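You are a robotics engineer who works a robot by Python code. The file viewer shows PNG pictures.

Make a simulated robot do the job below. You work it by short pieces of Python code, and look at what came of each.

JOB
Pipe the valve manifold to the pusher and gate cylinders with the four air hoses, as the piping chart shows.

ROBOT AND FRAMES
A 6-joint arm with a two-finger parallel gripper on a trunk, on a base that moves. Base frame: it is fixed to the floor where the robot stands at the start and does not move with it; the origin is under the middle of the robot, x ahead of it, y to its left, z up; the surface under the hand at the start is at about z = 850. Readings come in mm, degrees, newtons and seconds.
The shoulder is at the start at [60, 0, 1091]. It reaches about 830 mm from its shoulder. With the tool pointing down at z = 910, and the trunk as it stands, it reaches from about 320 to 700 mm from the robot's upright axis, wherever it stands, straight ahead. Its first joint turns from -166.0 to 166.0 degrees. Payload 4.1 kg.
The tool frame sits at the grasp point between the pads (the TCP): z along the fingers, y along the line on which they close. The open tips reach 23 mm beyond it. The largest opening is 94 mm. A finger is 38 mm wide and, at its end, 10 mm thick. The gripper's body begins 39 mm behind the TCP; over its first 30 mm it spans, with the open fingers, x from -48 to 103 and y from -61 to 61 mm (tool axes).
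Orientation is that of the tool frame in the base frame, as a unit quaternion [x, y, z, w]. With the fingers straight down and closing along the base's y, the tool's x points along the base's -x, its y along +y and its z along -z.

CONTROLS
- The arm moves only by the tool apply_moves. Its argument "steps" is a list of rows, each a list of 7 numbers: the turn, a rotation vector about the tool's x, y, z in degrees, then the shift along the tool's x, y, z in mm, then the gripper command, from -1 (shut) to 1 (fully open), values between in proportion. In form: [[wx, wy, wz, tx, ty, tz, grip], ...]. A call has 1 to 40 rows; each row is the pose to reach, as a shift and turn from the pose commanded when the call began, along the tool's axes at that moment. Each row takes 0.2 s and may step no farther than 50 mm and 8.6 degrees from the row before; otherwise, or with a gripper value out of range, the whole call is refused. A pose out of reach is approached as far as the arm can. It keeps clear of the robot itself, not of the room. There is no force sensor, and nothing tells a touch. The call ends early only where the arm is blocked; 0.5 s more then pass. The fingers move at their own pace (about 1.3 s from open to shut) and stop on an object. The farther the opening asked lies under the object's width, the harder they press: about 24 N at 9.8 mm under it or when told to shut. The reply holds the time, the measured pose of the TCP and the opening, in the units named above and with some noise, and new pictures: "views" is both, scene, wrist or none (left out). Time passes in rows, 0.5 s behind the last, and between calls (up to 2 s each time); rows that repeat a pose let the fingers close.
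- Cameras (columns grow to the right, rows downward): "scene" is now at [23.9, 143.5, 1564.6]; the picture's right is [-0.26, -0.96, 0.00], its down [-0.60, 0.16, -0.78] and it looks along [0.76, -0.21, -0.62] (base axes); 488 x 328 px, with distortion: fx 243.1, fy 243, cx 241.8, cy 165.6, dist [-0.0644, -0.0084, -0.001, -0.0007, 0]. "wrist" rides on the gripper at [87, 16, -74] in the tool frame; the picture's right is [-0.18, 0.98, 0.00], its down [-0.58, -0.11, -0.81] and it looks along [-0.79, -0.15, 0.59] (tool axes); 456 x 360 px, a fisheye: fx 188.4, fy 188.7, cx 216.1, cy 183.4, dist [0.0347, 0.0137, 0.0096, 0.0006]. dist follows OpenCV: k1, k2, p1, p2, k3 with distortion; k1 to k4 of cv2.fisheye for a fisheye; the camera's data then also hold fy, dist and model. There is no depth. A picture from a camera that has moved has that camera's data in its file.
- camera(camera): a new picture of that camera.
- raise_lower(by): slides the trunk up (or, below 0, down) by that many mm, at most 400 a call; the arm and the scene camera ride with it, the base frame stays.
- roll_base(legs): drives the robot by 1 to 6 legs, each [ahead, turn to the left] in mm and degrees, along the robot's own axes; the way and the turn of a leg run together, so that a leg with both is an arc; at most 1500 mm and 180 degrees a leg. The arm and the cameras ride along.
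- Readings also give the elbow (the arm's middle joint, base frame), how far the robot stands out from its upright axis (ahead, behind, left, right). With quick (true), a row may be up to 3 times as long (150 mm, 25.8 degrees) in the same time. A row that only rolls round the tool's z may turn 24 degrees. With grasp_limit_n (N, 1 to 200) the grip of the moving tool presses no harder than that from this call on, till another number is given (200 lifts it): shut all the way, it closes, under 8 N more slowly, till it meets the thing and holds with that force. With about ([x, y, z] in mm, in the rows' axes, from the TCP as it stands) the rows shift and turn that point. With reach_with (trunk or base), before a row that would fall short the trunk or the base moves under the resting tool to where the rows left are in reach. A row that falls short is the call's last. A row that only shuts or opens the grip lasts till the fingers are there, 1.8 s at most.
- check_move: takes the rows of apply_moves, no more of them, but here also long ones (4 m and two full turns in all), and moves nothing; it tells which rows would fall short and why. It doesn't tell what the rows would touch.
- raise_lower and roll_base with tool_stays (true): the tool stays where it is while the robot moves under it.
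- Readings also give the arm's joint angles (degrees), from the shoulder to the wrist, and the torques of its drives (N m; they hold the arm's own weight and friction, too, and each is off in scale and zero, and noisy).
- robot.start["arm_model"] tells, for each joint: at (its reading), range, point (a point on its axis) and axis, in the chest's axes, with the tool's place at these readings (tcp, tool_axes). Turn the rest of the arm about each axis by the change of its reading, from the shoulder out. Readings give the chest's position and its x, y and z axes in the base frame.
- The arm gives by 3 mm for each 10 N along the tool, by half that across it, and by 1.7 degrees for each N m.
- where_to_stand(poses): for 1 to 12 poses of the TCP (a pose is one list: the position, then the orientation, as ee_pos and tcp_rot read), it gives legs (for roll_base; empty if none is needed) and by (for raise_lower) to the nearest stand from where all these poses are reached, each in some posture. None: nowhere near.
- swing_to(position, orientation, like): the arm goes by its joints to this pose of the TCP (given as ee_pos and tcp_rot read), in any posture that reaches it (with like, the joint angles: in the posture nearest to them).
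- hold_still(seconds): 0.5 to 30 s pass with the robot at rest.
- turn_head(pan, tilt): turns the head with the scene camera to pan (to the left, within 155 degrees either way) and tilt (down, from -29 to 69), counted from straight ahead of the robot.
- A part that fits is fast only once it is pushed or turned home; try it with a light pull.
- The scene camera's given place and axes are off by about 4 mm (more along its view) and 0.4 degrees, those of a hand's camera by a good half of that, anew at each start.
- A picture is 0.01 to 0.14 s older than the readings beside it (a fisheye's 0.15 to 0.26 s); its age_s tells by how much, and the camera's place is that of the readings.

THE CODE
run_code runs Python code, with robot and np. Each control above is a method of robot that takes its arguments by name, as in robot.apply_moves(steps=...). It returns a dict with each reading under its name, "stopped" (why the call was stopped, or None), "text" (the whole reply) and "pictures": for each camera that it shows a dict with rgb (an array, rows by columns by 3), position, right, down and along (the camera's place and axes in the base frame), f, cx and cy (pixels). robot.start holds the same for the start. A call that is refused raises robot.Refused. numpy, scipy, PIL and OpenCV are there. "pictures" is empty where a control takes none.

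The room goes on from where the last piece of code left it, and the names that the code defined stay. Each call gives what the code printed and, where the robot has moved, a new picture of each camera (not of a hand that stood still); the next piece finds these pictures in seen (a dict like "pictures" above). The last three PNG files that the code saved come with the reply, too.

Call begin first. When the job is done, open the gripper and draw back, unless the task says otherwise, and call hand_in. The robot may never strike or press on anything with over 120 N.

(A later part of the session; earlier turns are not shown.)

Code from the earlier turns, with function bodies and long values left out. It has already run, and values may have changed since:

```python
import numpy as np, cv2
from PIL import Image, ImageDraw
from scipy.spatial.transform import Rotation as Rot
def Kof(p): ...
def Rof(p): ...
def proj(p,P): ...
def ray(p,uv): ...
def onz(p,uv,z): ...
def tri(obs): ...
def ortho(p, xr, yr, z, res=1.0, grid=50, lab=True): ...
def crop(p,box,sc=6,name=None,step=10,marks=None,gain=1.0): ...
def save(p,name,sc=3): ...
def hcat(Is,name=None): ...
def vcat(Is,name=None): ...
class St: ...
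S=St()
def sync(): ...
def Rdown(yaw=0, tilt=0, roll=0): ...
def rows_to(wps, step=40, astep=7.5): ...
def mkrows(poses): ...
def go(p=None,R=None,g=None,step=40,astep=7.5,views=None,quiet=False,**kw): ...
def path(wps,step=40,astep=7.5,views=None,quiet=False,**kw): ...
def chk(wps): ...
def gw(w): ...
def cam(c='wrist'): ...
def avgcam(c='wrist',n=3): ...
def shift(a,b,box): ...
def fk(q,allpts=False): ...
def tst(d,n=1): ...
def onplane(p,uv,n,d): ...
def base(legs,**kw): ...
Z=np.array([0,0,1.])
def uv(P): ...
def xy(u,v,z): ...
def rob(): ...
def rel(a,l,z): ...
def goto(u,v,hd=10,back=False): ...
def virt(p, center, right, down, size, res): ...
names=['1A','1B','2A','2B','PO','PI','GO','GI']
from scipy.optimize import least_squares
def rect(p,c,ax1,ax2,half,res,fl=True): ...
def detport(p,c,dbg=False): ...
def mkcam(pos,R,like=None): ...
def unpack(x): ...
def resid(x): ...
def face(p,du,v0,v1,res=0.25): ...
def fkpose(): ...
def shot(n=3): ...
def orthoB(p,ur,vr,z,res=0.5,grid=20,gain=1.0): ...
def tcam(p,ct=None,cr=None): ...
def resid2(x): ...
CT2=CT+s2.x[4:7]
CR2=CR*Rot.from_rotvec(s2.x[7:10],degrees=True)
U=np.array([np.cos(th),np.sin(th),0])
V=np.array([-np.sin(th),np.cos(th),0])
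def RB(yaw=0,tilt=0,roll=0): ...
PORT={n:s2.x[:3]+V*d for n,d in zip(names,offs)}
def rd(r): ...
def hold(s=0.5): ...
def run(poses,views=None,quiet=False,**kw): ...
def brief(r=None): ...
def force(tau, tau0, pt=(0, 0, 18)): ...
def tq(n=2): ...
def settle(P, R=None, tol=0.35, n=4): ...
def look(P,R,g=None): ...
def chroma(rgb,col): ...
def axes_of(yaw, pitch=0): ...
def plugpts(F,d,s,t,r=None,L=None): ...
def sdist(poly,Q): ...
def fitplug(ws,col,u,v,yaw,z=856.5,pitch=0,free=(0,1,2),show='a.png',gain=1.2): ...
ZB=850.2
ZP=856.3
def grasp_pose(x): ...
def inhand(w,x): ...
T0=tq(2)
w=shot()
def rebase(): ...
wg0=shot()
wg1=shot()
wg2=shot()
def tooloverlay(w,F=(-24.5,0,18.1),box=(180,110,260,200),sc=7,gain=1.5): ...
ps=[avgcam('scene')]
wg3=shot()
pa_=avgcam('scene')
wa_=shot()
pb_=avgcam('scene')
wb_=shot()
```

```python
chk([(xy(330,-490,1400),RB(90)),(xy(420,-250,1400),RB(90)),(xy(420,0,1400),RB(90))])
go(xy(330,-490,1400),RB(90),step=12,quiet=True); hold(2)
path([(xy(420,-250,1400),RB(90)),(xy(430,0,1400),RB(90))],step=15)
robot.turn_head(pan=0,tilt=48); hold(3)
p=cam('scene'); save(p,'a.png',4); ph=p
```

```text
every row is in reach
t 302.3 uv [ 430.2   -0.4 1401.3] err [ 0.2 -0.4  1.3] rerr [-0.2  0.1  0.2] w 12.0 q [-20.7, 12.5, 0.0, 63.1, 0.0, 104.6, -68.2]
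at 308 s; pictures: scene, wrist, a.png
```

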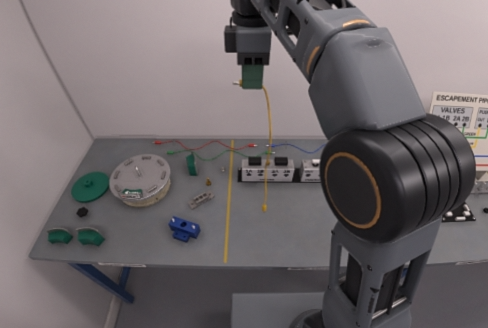

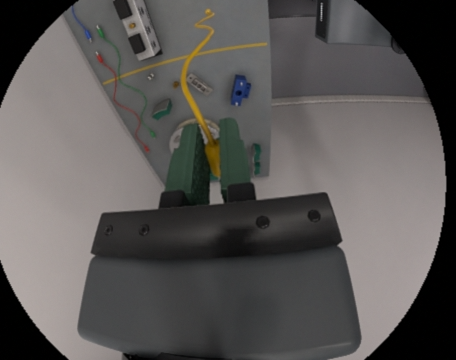

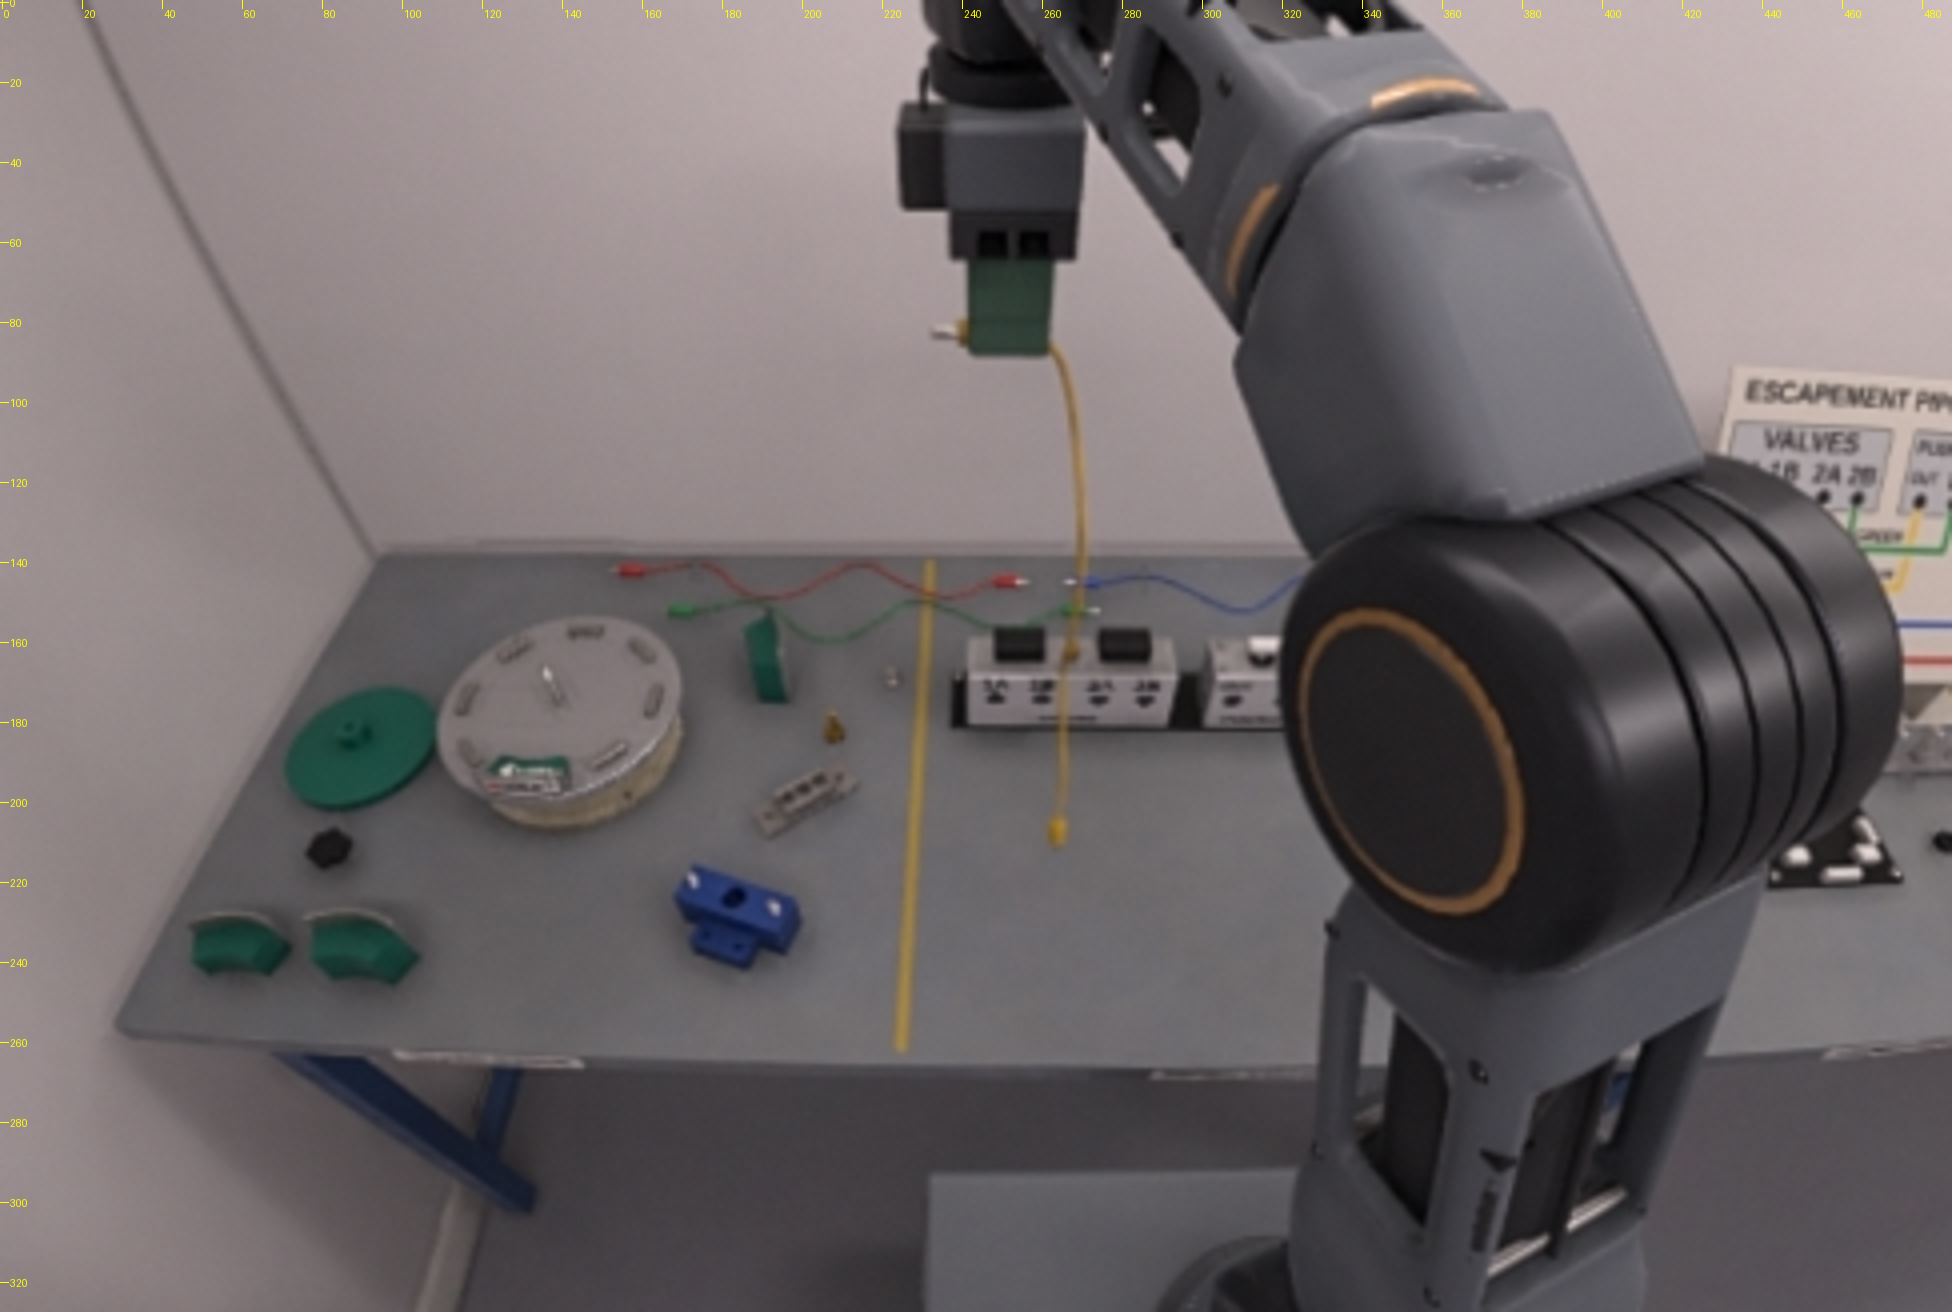

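```python
print(uv(onplane(ph,[(264,207)],V,-35)).round())
go(xy(430,-320,1400),RB(90),step=12,quiet=True); hold(3)
path([(xy(430,-300,1350),RB(90)),(xy(430,-150,1160),RB(90)),(xy(440,-20,1000),RB(80))],step=12)
robot.turn_head(pan=-15,tilt=55); p=cam('scene'); save(p,'a.png',4)
```

```text
[[ 303.  -35. 1143.]]
t 327.2 uv [ 438.2  -18.1 1002.1] err [-1.8  1.9  2.1] rerr [-0.3  0.  -0.1] w 12.0 q [-18.0, 28.8, 0.0, 112.3, 0.2, 39.2, -61.3]
at 328 s; pictures: scene, wrist, a.png
```

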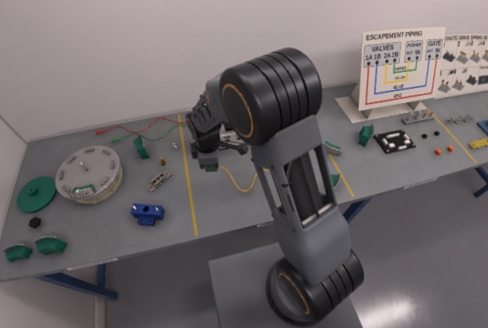

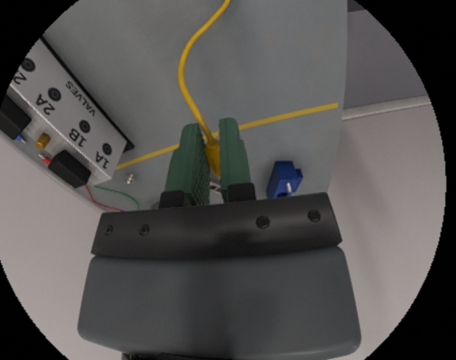

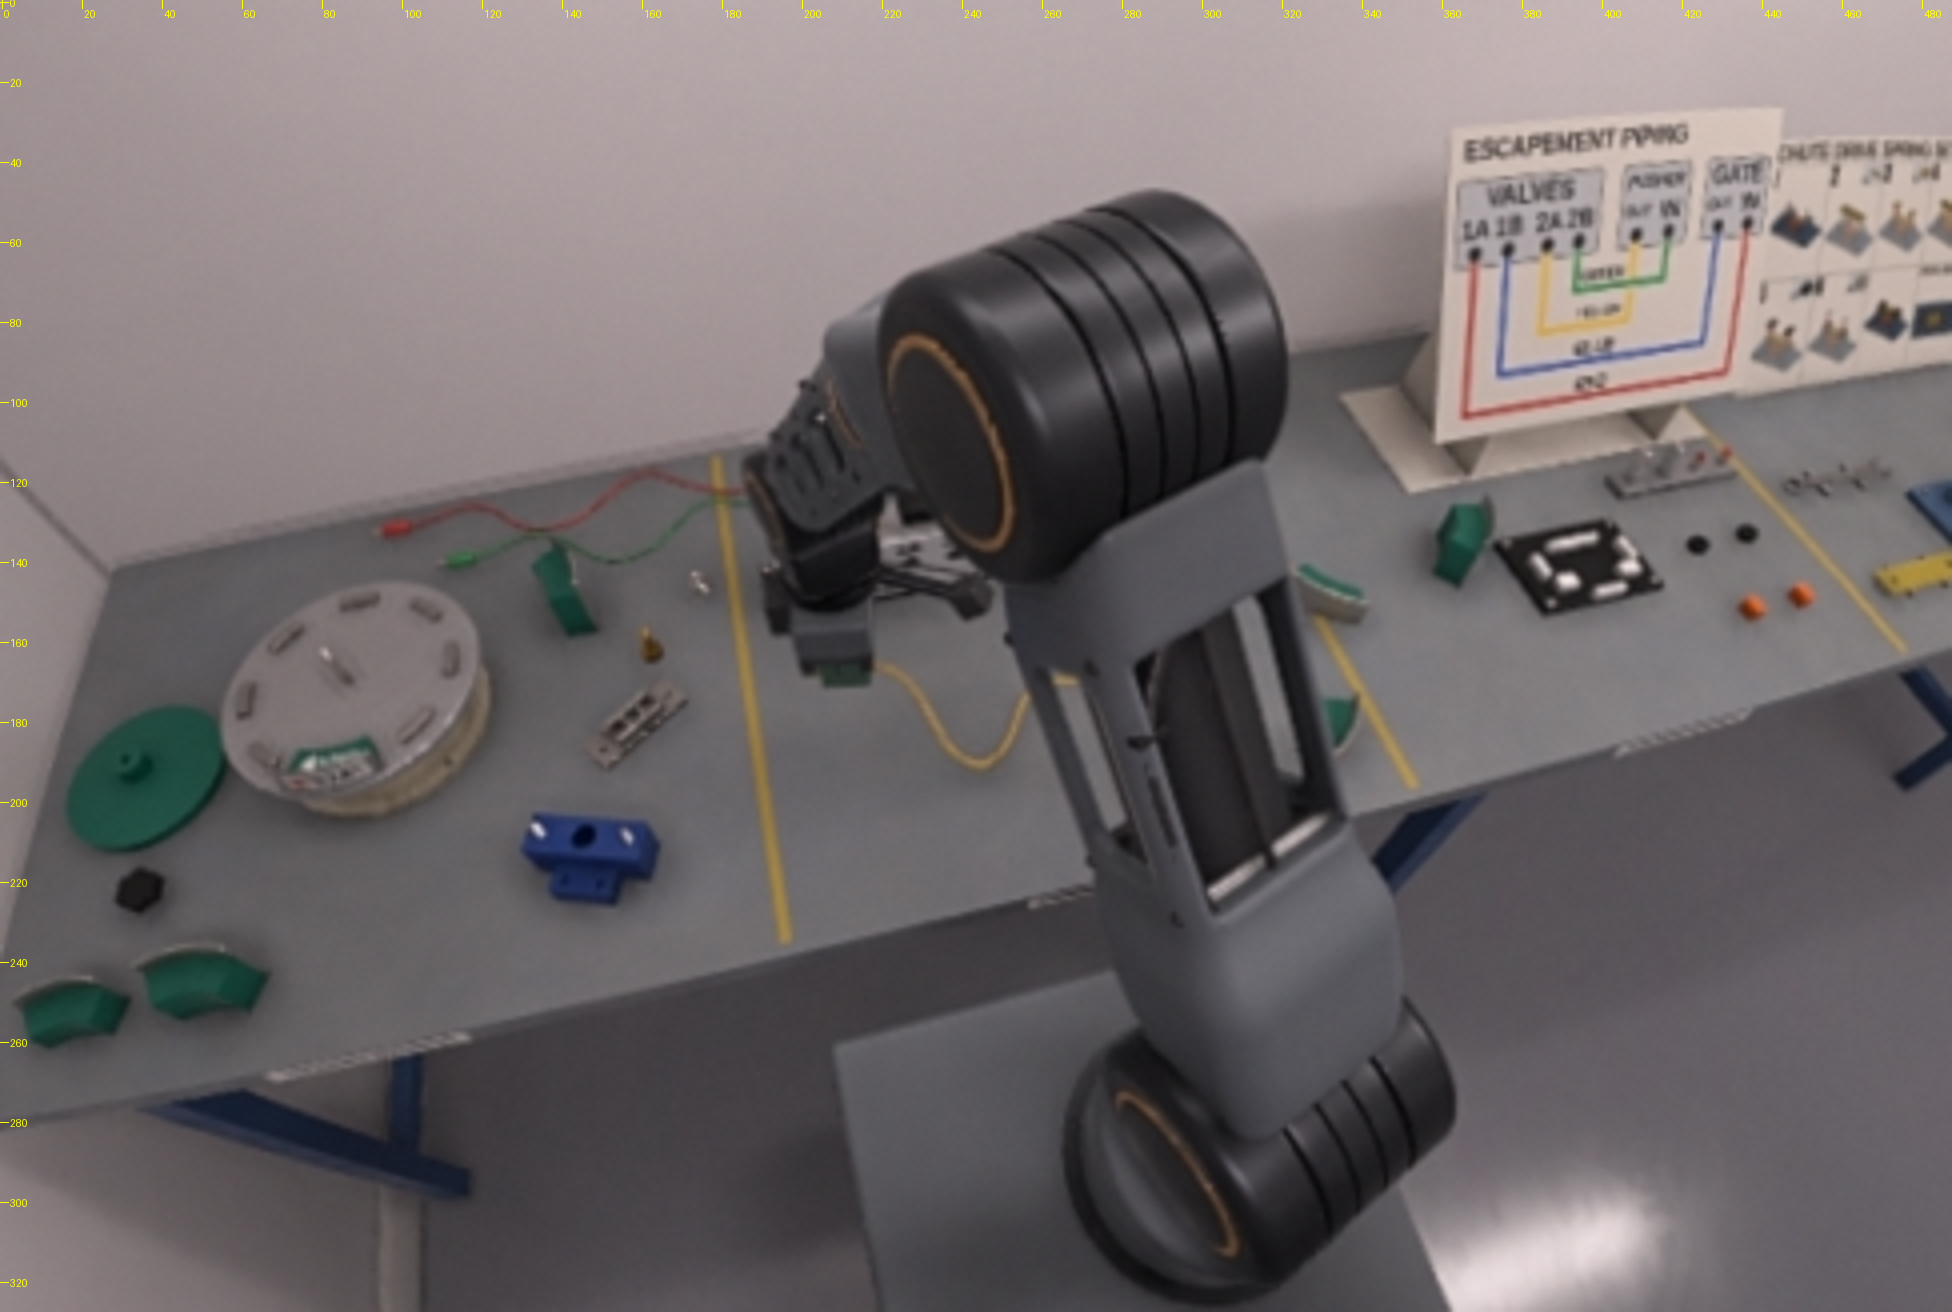

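```python
def locate(w,skip=(),verbose=True):
    ob=[]
    for n in names:
        if n in skip: continue
        d=detport(w,PORT[n])
        if d and d[2]<0.2 and abs(d[1]-9)<0.3: ob.append((n,d[0]))
    if not ob: print('no ports'); return w
    def res(e):
        R=Rot.from_rotvec(e[3:],degrees=True)*w['tR']; c=mkcam(w['tcp']+e[:3]+R.apply(CT2),R*CR2)
        return np.r_[((proj(c,[PORT[n] for n,q in ob])-np.array([q for n,q in ob]))/0.05).ravel(),e[:3]/1.0,e[3:]/0.08]
    so=least_squares(res,np.zeros(6)); e=so.x; sd=np.sqrt(np.diag(np.linalg.inv(so.jac.T@so.jac)))
    R=Rot.from_rotvec(e[3:],degrees=True)*w['tR']; P=w['tcp']+e[:3]
    c=dict(w); c.update(mkcam(P+R.apply(CT2),R*CR2,w)); c.update(tcp=P,tR=R,corr=e)
    if verbose: print('  ports',[n for n,q in ob],'corr',uv(e[:3]).round(2),e[3:].round(2),'sd',sd[:3].round(2),'px',(np.sqrt(np.mean(so.fun[:-6]**2))*0.05).round(3))
    return c
def offset(w,port,FH):
    # plug front face relative to the port: along, side, up; and axis errors
    F=w['tcp']+w['tR'].apply(FH); d=uv(w['tR'].apply([-1,0,0])); return uv(F-PORT[port]),np.degrees(d[1:])
def align(port,FH,gap,skip=(),tol=0.25,n=5):
    for i in range(n):
        hold(); w=locate(shot(2),skip+(port,)); o,a=offset(w,port,FH); print('  off',o.round(2),'ang',a.round(2))
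        dr=RB(0)*w['tR'].inv()
        if np.abs(o[1:]).max()<tol and abs(o[0]+gap)<1 and np.abs(a).max()<0.3: break
        tgt=PORT[port]-U*gap-RB(0).apply(FH); rot=dr.magnitude()>np.radians(0.2)
        d=tgt-w['tcp'] if rot else -xy(o[0]+gap,o[1],o[2])
        go(S.cp+d,dr*S.cR if rot else S.cR,step=1.5,astep=0.5,quiet=True)
    return w
FH=np.array([-24.5,0.1,18.1])
Pp_=PORT['2A']-U*24-RB(0).apply(FH); print(uv(Pp_))
path([(xy(490,-70,960),RB(30)),(Pp_-U*20+Z*8,RB(0))],step=12,astep=6,quiet=True); go(Pp_,step=4)
w=align('2A',FH,24)
crop(w,(100,90,340,215),8,'a.png',10,proj(w,[PORT[n] for n in names]),1.4); tooloverlay(w,FH).save('b.png')
```

```text
[ 556.21004303 -100.60124323  917.57178965]
t 333.8 uv [556.1 -98.8 917.6] err [-0.1  1.8  0. ] rerr [-0.3  0.1 -0.1] w 12.0 q [-5.2, 52.5, 0.0, 86.2, 0.4, 41.4, 5.7] 
  ports ['1A', '1B', 'PO'] corr [ 0.35  0.06 -0.43] [-0.01 -0.   -0.02] sd [0.06 0.1  0.08] px 0.028
  off [-23.76   2.01  -0.47] ang [ 0.12 -0.13]
  ports ['1A', '1B', 'PO', 'PI'] corr [0.62 0.77 0.02] [-0.02 -0.    0.07] sd [0.06 0.1  0.08] px 0.027
  off [-24.16   0.16   0.4 ] ang [ 0.13 -0.28]
  ports ['1A', '1B', 'PO', 'PI'] corr [-0.11  0.64 -0.8 ] [-0.    0.   -0.04] sd [0.06 0.1  0.08] px 0.041
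  off [-24.43  -1.07   0.48] ang [-0.38  0.48]
  ports ['1A', '1B', 'PO', 'PI'] corr [ 0.33  0.57 -0.15] [-0.01 -0.   -0.01] sd [0.06 0.1  0.08] px 0.005
  off [-23.86   0.69   0.29] ang [ 0.13 -0.13]
  ports ['1A', '1B', 'PO', 'PI'] corr [ 0.07  0.03 -0.34] [-0.04 -0.   -0.03] sd [0.06 0.1  0.08] px 0.023
  off [-23.13  -0.44  -0.93] ang [ 0.14 -0.18]
at 340 s; pictures: scene, wrist, a.png, b.png
```

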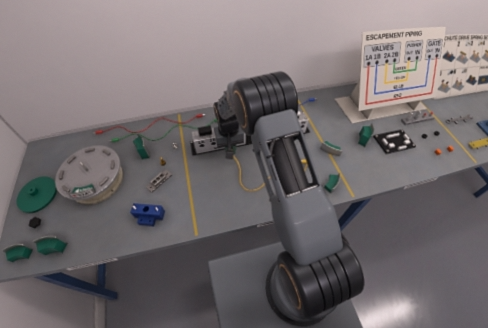

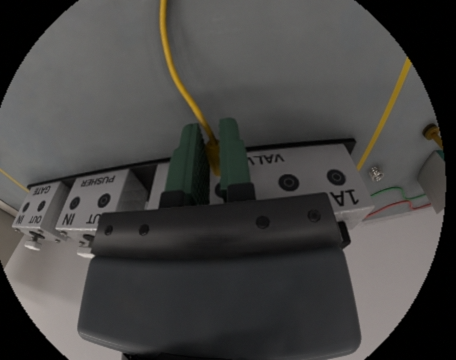

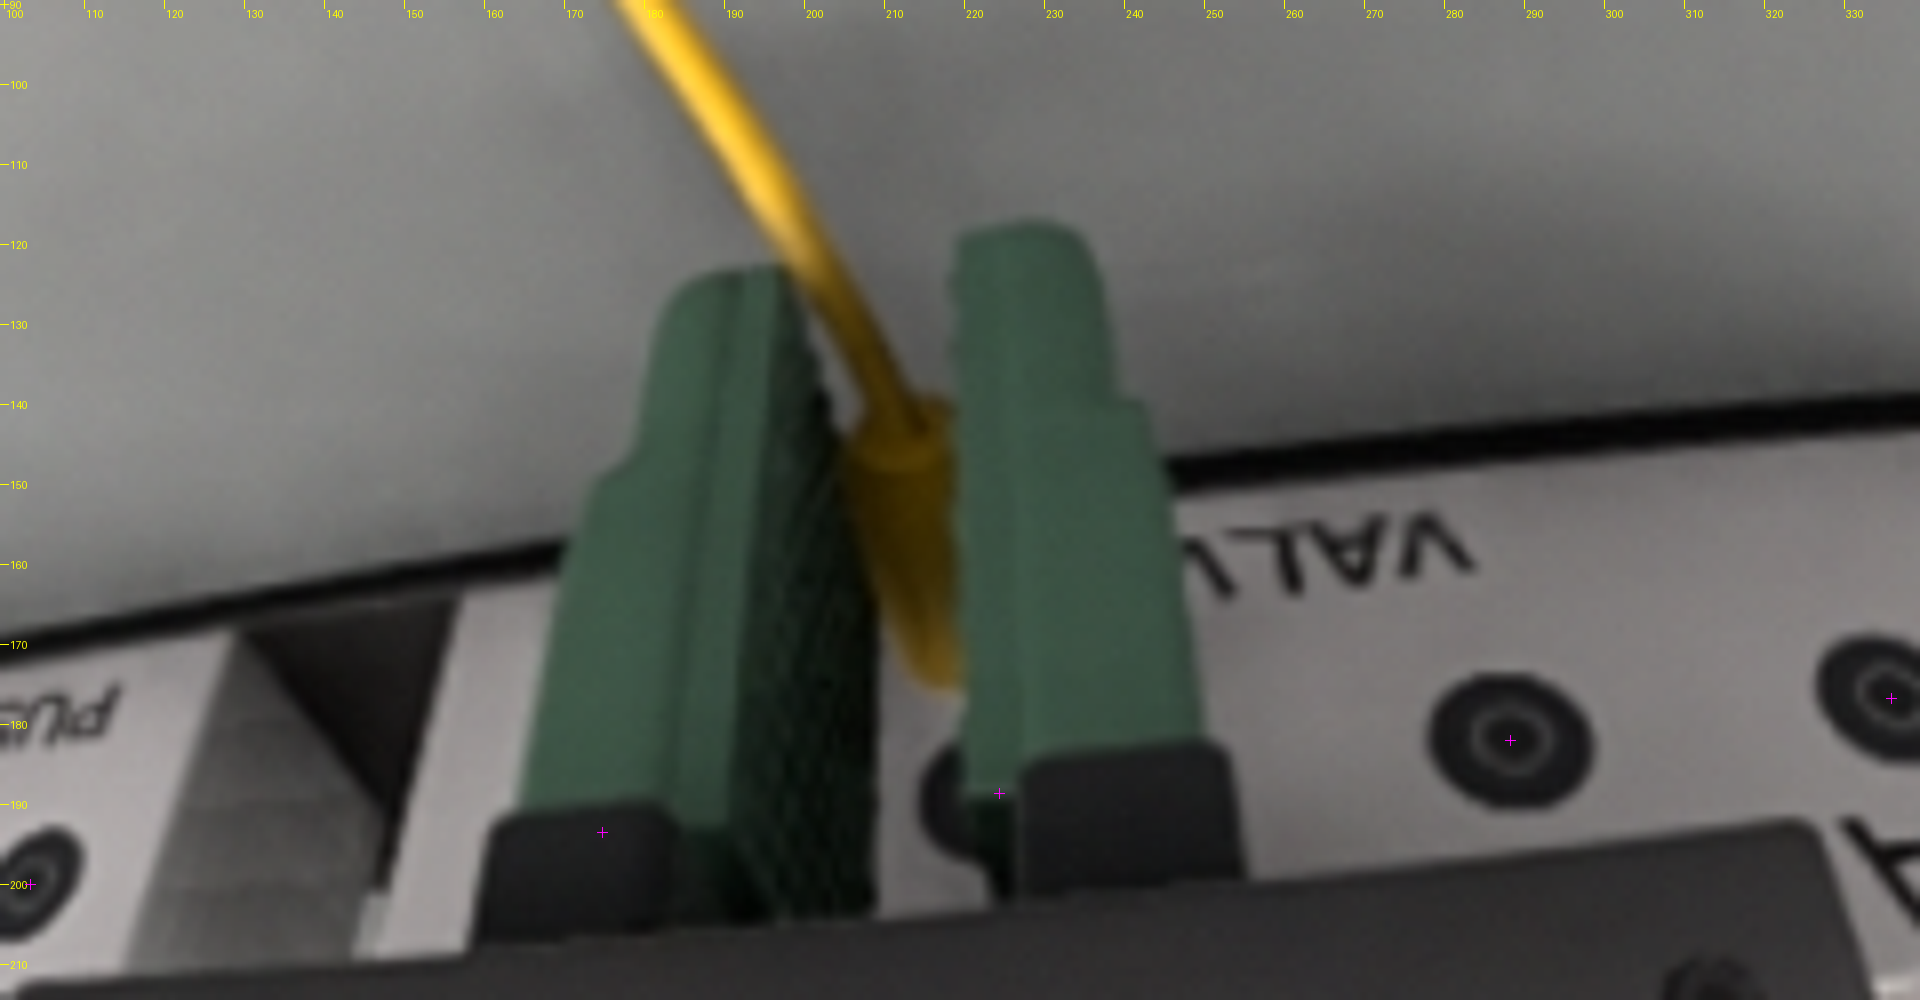

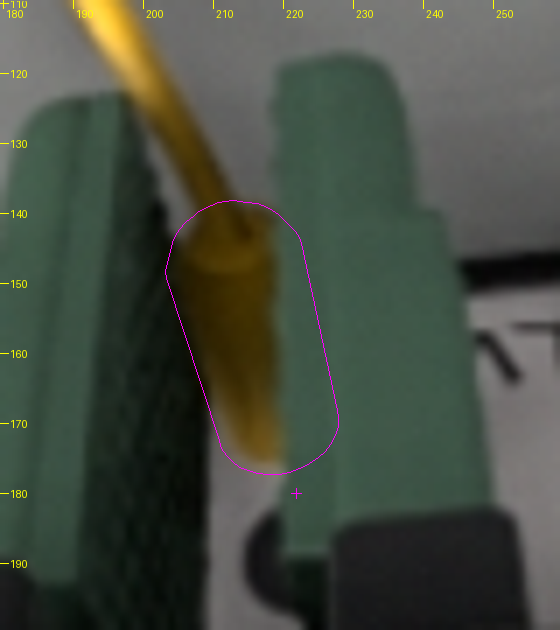

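```python
def align(port,FH,gap,skip=(),tol=0.3,n=5,bias=(0,0)):
    for i in range(n):
        w=locate(shot(2),skip+(port,),False); o,a=offset(w,port,FH); print('  off',o.round(2),'ang',a.round(2))
        o=o-[-gap,bias[0],bias[1]]; dr=RB(0)*w['tR'].inv(); rot=dr.magnitude()>np.radians(0.6)
        if np.abs(o[1:]).max()<tol and abs(o[0])<1.2 and not rot or i==n-1: break
        d=PORT[port]+xy(-gap,*bias)-RB(0).apply(FH)-w['tcp'] if rot else -xy(o[0] if abs(o[0])>0.8 else 0,*(o[1:]*0.8))
        go(S.cp+d,dr*S.cR if rot else S.cR,step=1.0,astep=0.3,quiet=True); hold()
    return w
def stepin(port,FH,d,T0,skip=()):
    go(S.cp+xy(*d),step=1.0,quiet=True); T=(S.tau+tq(1))/2; F=force(T,T0,FH); w=locate(shot(1),skip+(port,),False); o,a=offset(w,port,FH)
    print('  off',o.round(2),'ang',a.round(2),'F',F.round(1),'w',S.w); return w,o,F
go(S.cp+U*7,step=1.5,quiet=True); hold()
w=align('2A',FH,16); T0=tq(3)
for i in range(12):
    w,o,F=stepin('2A',FH,(1.2,0,0),T0)
    if F[0]<-5: break
tooloverlay(w,FH).save('a.png')
```

```text
off [-18.4    1.23   0.79] ang [ 0.11 -0.18]
  off [-15.83   0.7    0.33] ang [0.09 0.39]
  off [-15.08   0.21  -0.3 ] ang [0.07 0.29]
  off [-14.38  -0.97  -0.45] ang [0.1  0.29] F [ 0.1 -0.1 -0. ] w 12.0
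  off [-12.6   -0.83  -1.6 ] ang [0.1  0.39] F [-0.1 -0.  -0.2] w 12.0
  off [-12.44  -0.41  -1.02] ang [ 0.06 -0.01] F [-2.6  0.2  0.2] w 12.0
  off [-12.37  -0.33  -0.93] ang [-0.02 -0.21] F [-4.1 -0.8 -1.6] w 12.0
  off [-9.55 -0.1   0.66] ang [-0.08  0.19] F [-1.8 -1.4  1.1] w 12.0
  off [-8.35 -0.16  0.63] ang [0.05 0.19] F [-2.2 -0.1  1.7] w 12.0
  off [-7.04 -0.25  0.68] ang [0.11 0.19] F [-2.5  0.4  1.4] w 12.0
  off [-6.37 -0.33  0.69] ang [0.26 0.18] F [-3.5  1.9  1.6] w 12.0
  off [-5.86 -0.3   0.65] ang [0.15 0.28] F [-4.8  1.2  3.2] w 12.0
  off [-5.19 -0.29  0.69] ang [ 0.14 -0.02] F [-5.9  0.9  1.9] w 12.0
at 358 s; pictures: scene, wrist, a.png
```

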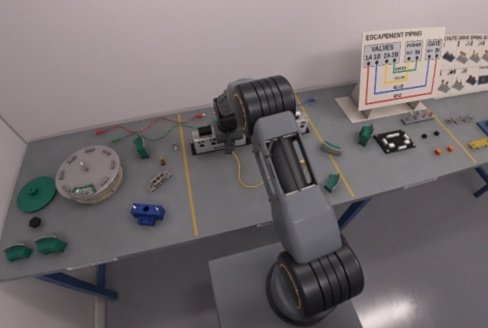

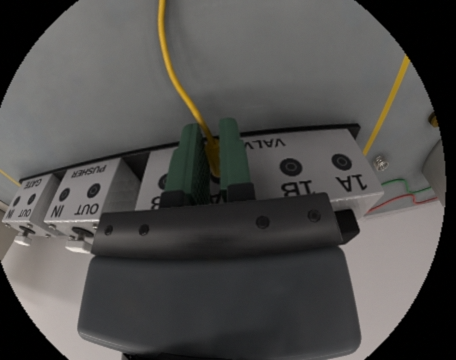

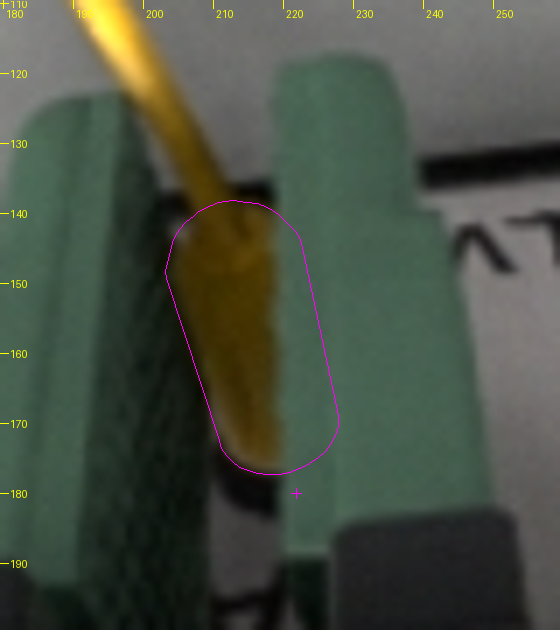

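```python
for i in range(14):
    w,o,F=stepin('2A',FH,(1.0,0,0.15 if F[2]>1.5 else 0),T0)
    if F[0]<-22 or o[0]>0.8: break
tooloverlay(w,FH).save('a.png')
```

```text
off [-4.86 -0.28  0.71] ang [ 0.01 -0.01] F [-7.1 -0.4  2.1] w 12.0
  off [-4.23 -0.26  0.69] ang [ 0.01 -0.21] F [-8.7 -0.8  2.3] w 12.0
  off [-3.98 -0.27  0.69] ang [ 0.02 -0.21] F [-9.4 -0.5  2.2] w 12.0
  off [-1.97 -0.29  0.68] ang [ 0.1  -0.42] F [-9.6  0.4  0.1] w 12.0
  off [-0.78 -0.33  0.67] ang [ 0.22 -0.41] F [-8.   1.7  0.1] w 12.0
  off [ 0.32 -0.35  0.67] ang [ 0.24 -0.42] F [-8.1  2.3 -0.2] w 12.0
  off [ 0.31 -0.36  0.67] ang [ 0.24 -0.42] F [-8.   2.2 -0.4] w 12.0
  off [ 0.5  -0.31  0.46] ang [ 0.26 -0.32] F [-10.9   2.3   1.6] w 12.0
  off [ 0.47 -0.31  0.46] ang [ 0.16 -0.52] F [-13.7   0.9   1.5] w 12.0
  off [ 0.56 -0.28  0.42] ang [ 0.17 -0.62] F [-16.3   0.9   2. ] w 12.0
  off [ 0.41 -0.33  0.62] ang [ 0.07 -0.91] F [-18.5  -0.3  -0.3] w 12.0
  off [ 0.58 -0.28  0.44] ang [ 0.12 -1.01] F [-20.2   0.    0. ] w 12.0
  off [ 0.69 -0.24  0.2 ] ang [ 0.1  -0.92] F [-20.8  -0.    2.2] w 12.0
  off [ 1.11 -0.24 -0.21] ang [ 0.17 -1.12] F [-22.1   0.5   2.4] w 12.0
at 372 s; pictures: scene, wrist, a.png
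```

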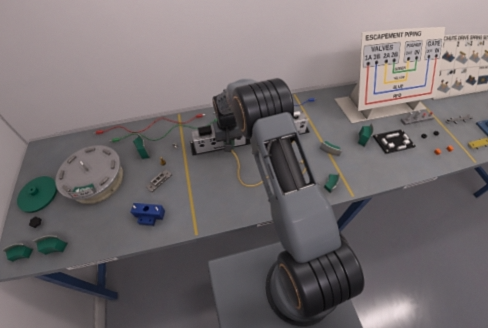

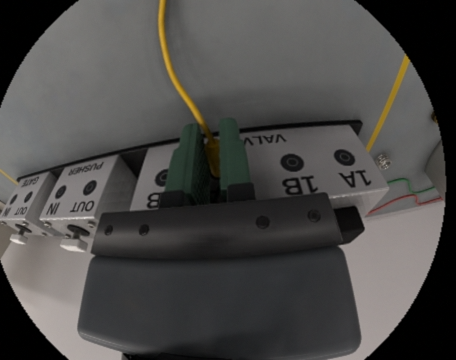

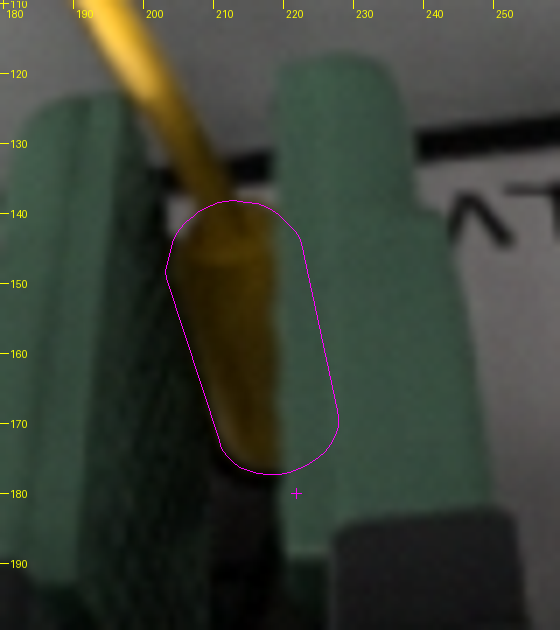

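```python
for i in range(14):
    w,o,F=stepin('2A',FH,(-2.0 if F[0]<-8 else -1.0,0,0),T0)
    if F[0]>3.0: break
```

```text
off [ 0.89 -0.32 -0.02] ang [ 0.07 -1.11] F [-20.2   0.3   0.2] w 12.0
  off [ 0.89 -0.33 -0.03] ang [ 0.09 -0.82] F [-13.2   0.3  -2.8] w 12.0
  off [ 0.9  -0.3  -0.06] ang [ 0.04 -0.51] F [-9.4 -0.3 -0.6] w 12.0
  off [ 0.87 -0.31 -0.07] ang [ 0.08 -0.31] F [-4.3  0.3 -0.6] w 12.0
  off [ 0.86 -0.33 -0.07] ang [ 0.07 -0.11] F [-2.4  0.1 -0.6] w 12.0
  off [ 0.85 -0.32 -0.07] ang [ 0.07 -0.11] F [-1.7  0.3 -3.4] w 12.0
  off [ 0.83 -0.34 -0.07] ang [0.14 0.18] F [ 2.1  1.4 -4.3] w 12.0
  off [ 0.83 -0.31 -0.09] ang [0.03 0.09] F [ 2.3 -0.2 -3.8] w 11.9
  off [ 0.83 -0.31 -0.11] ang [0.07 0.29] F [ 4.6  0.5 -3.8] w 11.9
at 381 s; pictures: scene, wrist
```

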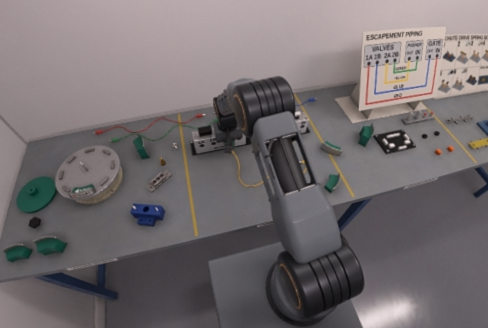

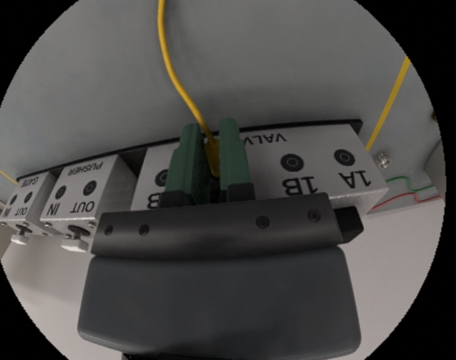

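```python
w,o,F=stepin('2A',FH,(2.5,0,-0.8),T0)
go(g=gw(17),quiet=True); go(g=gw(26),quiet=True); hold(); w1_=locate(shot(),('2A',))
x=fitplug([w1_],'y',604.7,-100.5,0,z=899.5,show='b.png')
rebase(); go(S.cp+xy(-6,0,35),step=6,quiet=True); go(S.cp+xy(-30,0,70),step=15,quiet=True)
go(xy(520,-250,1080),RB(0,15)); hold(); w=shot(); orthoB(w,(300,640),(-520,60),856,0.4,50).save('a.png')
```

```text
off [ 0.81 -0.34 -0.09] ang [0.16 0.08] F [ 0.6  1.9 -0.9] w 12.0
  ports ['1A', '1B', 'PO', 'PI'] corr [-0.2   0.81 -1.12] [-0.01  0.   -0.1 ] sd [0.05 0.08 0.06] px 0.026
plug u,v,yaw,z,pitch,r,L [ 605.44 -100.51   -0.32  899.5     0.      6.6    29.2 ] rms 0.104
t 389.3 uv [ 519.9 -249.6 1079.8] err [-0.1  0.4 -0.2] rerr [0.1 0.  0.2] w 26.0 q [11.1, 38.5, 0.0, 80.9, -2.8, 75.4, -8.9]
at 390 s; pictures: scene, wrist, b.png, a.png
```

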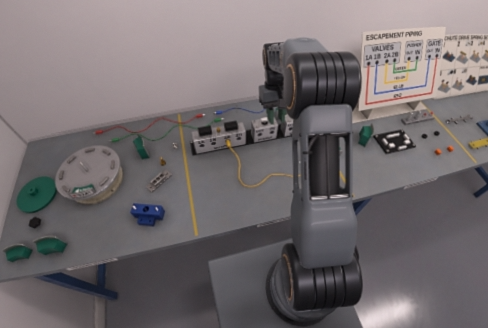

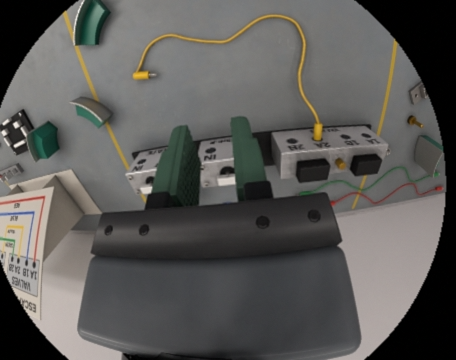

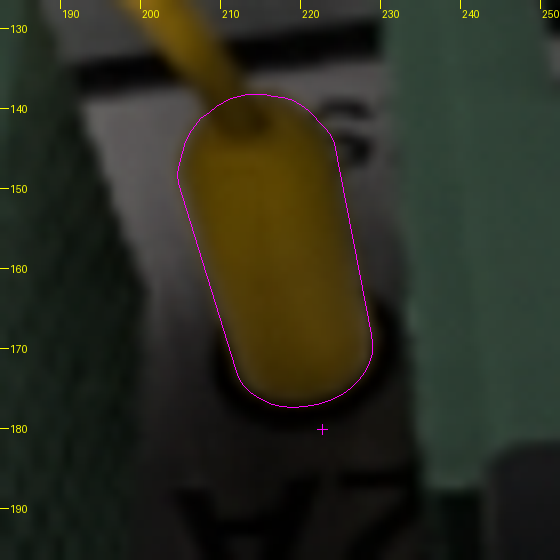

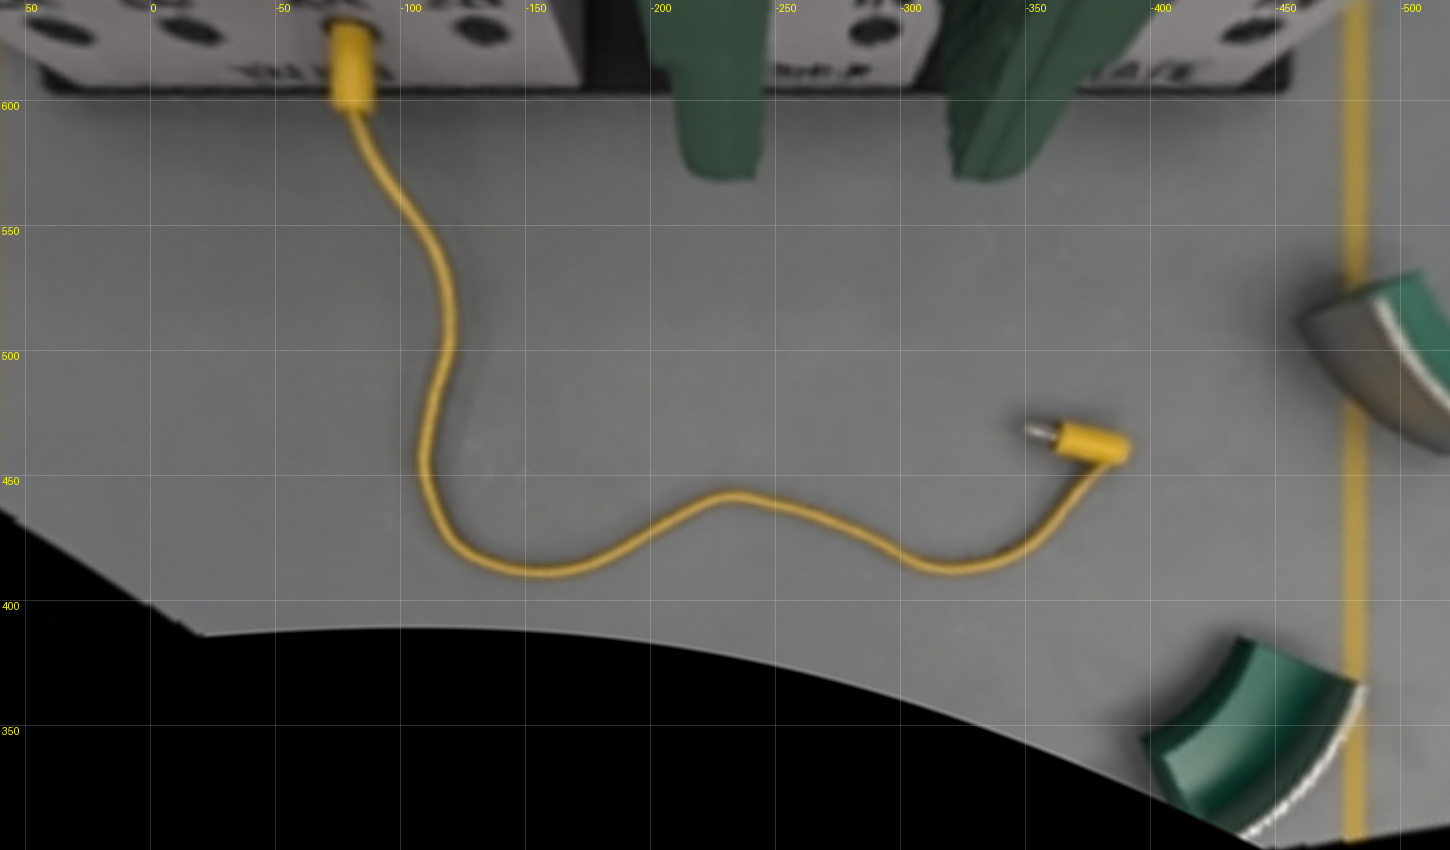

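```python
go(xy(470,-350,1000),RB(60),gw(40),quiet=True)
wa=look(xy(470,-345,925),RB(78)); x=fitplug([wa],'y',466,-363,78,z=ZP,show='b.png')
orthoB(wa,(400,510),(-420,-300),854,0.1,10).save('a.png')
```

```text
plug u,v,yaw,z,pitch,r,L [ 465.23 -360.08   76.62  856.3     0.      6.6    29.2 ] rms 0.155
at 394 s; pictures: scene, wrist, b.png, a.png
```

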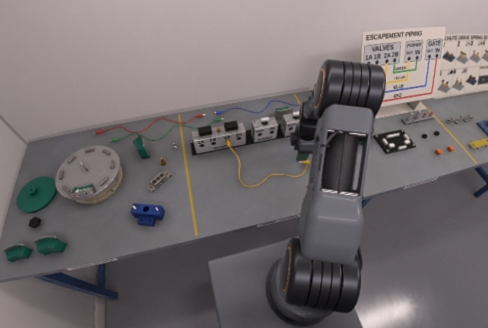

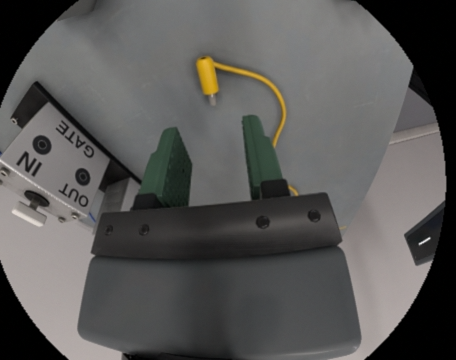

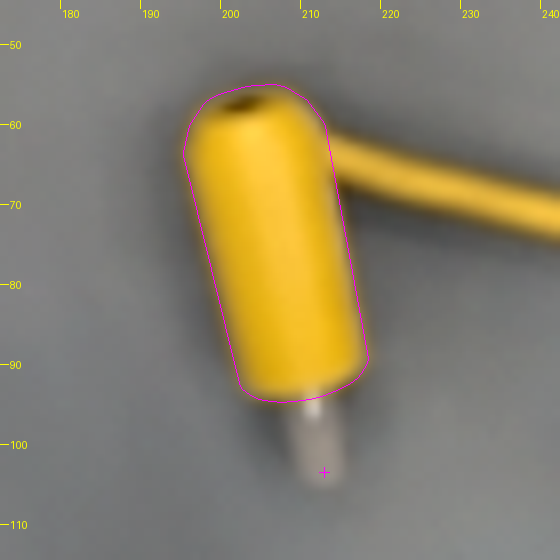

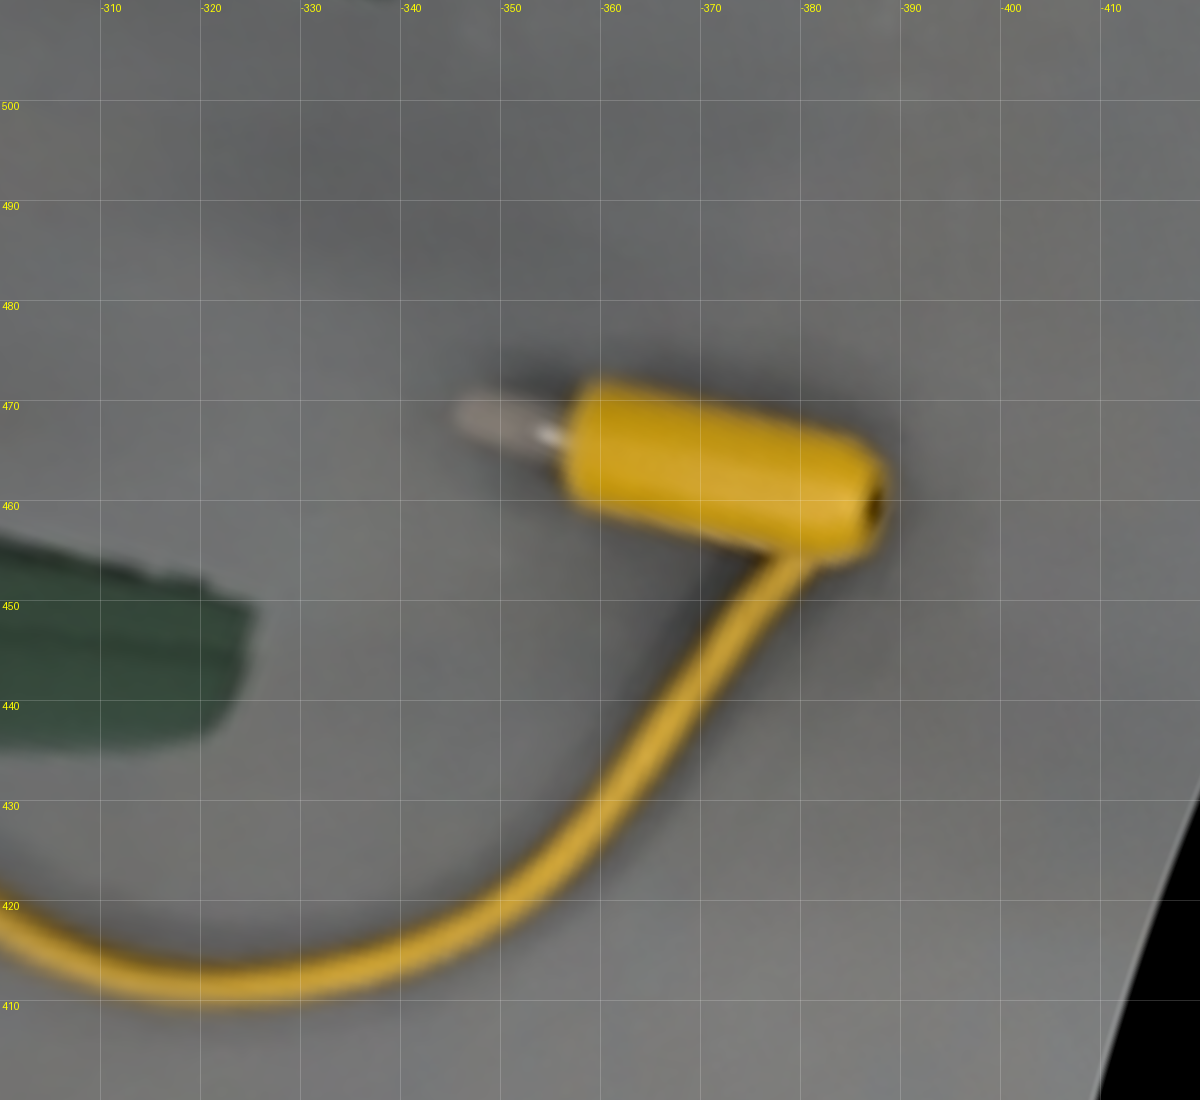

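```python
def descend(Pg,Rg,open_=30,h=20):
    go(Pg+Z*h,Rg,gw(open_),step=12,quiet=True); settle(Pg+Z*h,Rg,tol=0.6,n=2); rebase()
    go(S.cp-Z*(h-7),step=3,quiet=True); settle(Pg+Z*7,Rg,tol=0.5,n=2); rebase(); T0=tq(2)
    go(S.cp-Z*7,step=1.5,quiet=True); F=force(tq(1),T0)
    if F[2]<1.5: settle(Pg,Rg,tol=0.5,n=2); F=force(tq(1),T0)
    rebase(); print('down: F',F.round(1),'err',uv(fkpose()[0]-Pg).round(2)); return T0
d,s_,t_=axes_of(x[2]); Pg=xy(x[0],x[1],ZB+24.3)+d*5; Rg=RB(x[2])
T0=descend(Pg,Rg,20); w=shot()
go(g=-1,quiet=True); hold(); print(S.w); w2_=shot()
go(S.cp+Z*10,step=3,quiet=True)
path([(xy(495,-365,ZB+34),RB(30)),(xy(520,-372,ZB+34),RB(-15))],step=8,astep=6,quiet=True)
settle(xy(520,-372,ZB+29),RB(-15),n=2); rebase(); go(S.cp-Z*4.5,step=1.5); go(g=gw(22),quiet=True); hold()
go(S.cp+Z*35,step=8,quiet=True)
wa=look(xy(495,-366,905),RB(-15),gw(40)); d,s_,t_=axes_of(-15); F=uv(xy(520,-372,0)-d*5); x=fitplug([wa],'y',F[0],F[1],-15,z=ZP,show='b.png')
hcat([crop(q,(150,60,300,200),4) for q in (w,w2_,wa)],'a.png')
```

```text
down: F [0.  0.2 0.5] err [0.6  0.6  1.14]
11.6
t 411.5 uv [ 520.  -373.7  875.5] err [ 0.3 -2.2  0.6] rerr [ 0.  -0.   0.1] w 11.5 q [25.5, 59.3, 0.0, 81.6, 0.3, 39.1, -9.6] 
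plug u,v,yaw,z,pitch,r,L [ 512.19 -377.14  -14.76  856.3     0.      6.6    29.2 ] rms 0.105
at 416 s; pictures: scene, wrist, b.png, a.png
```

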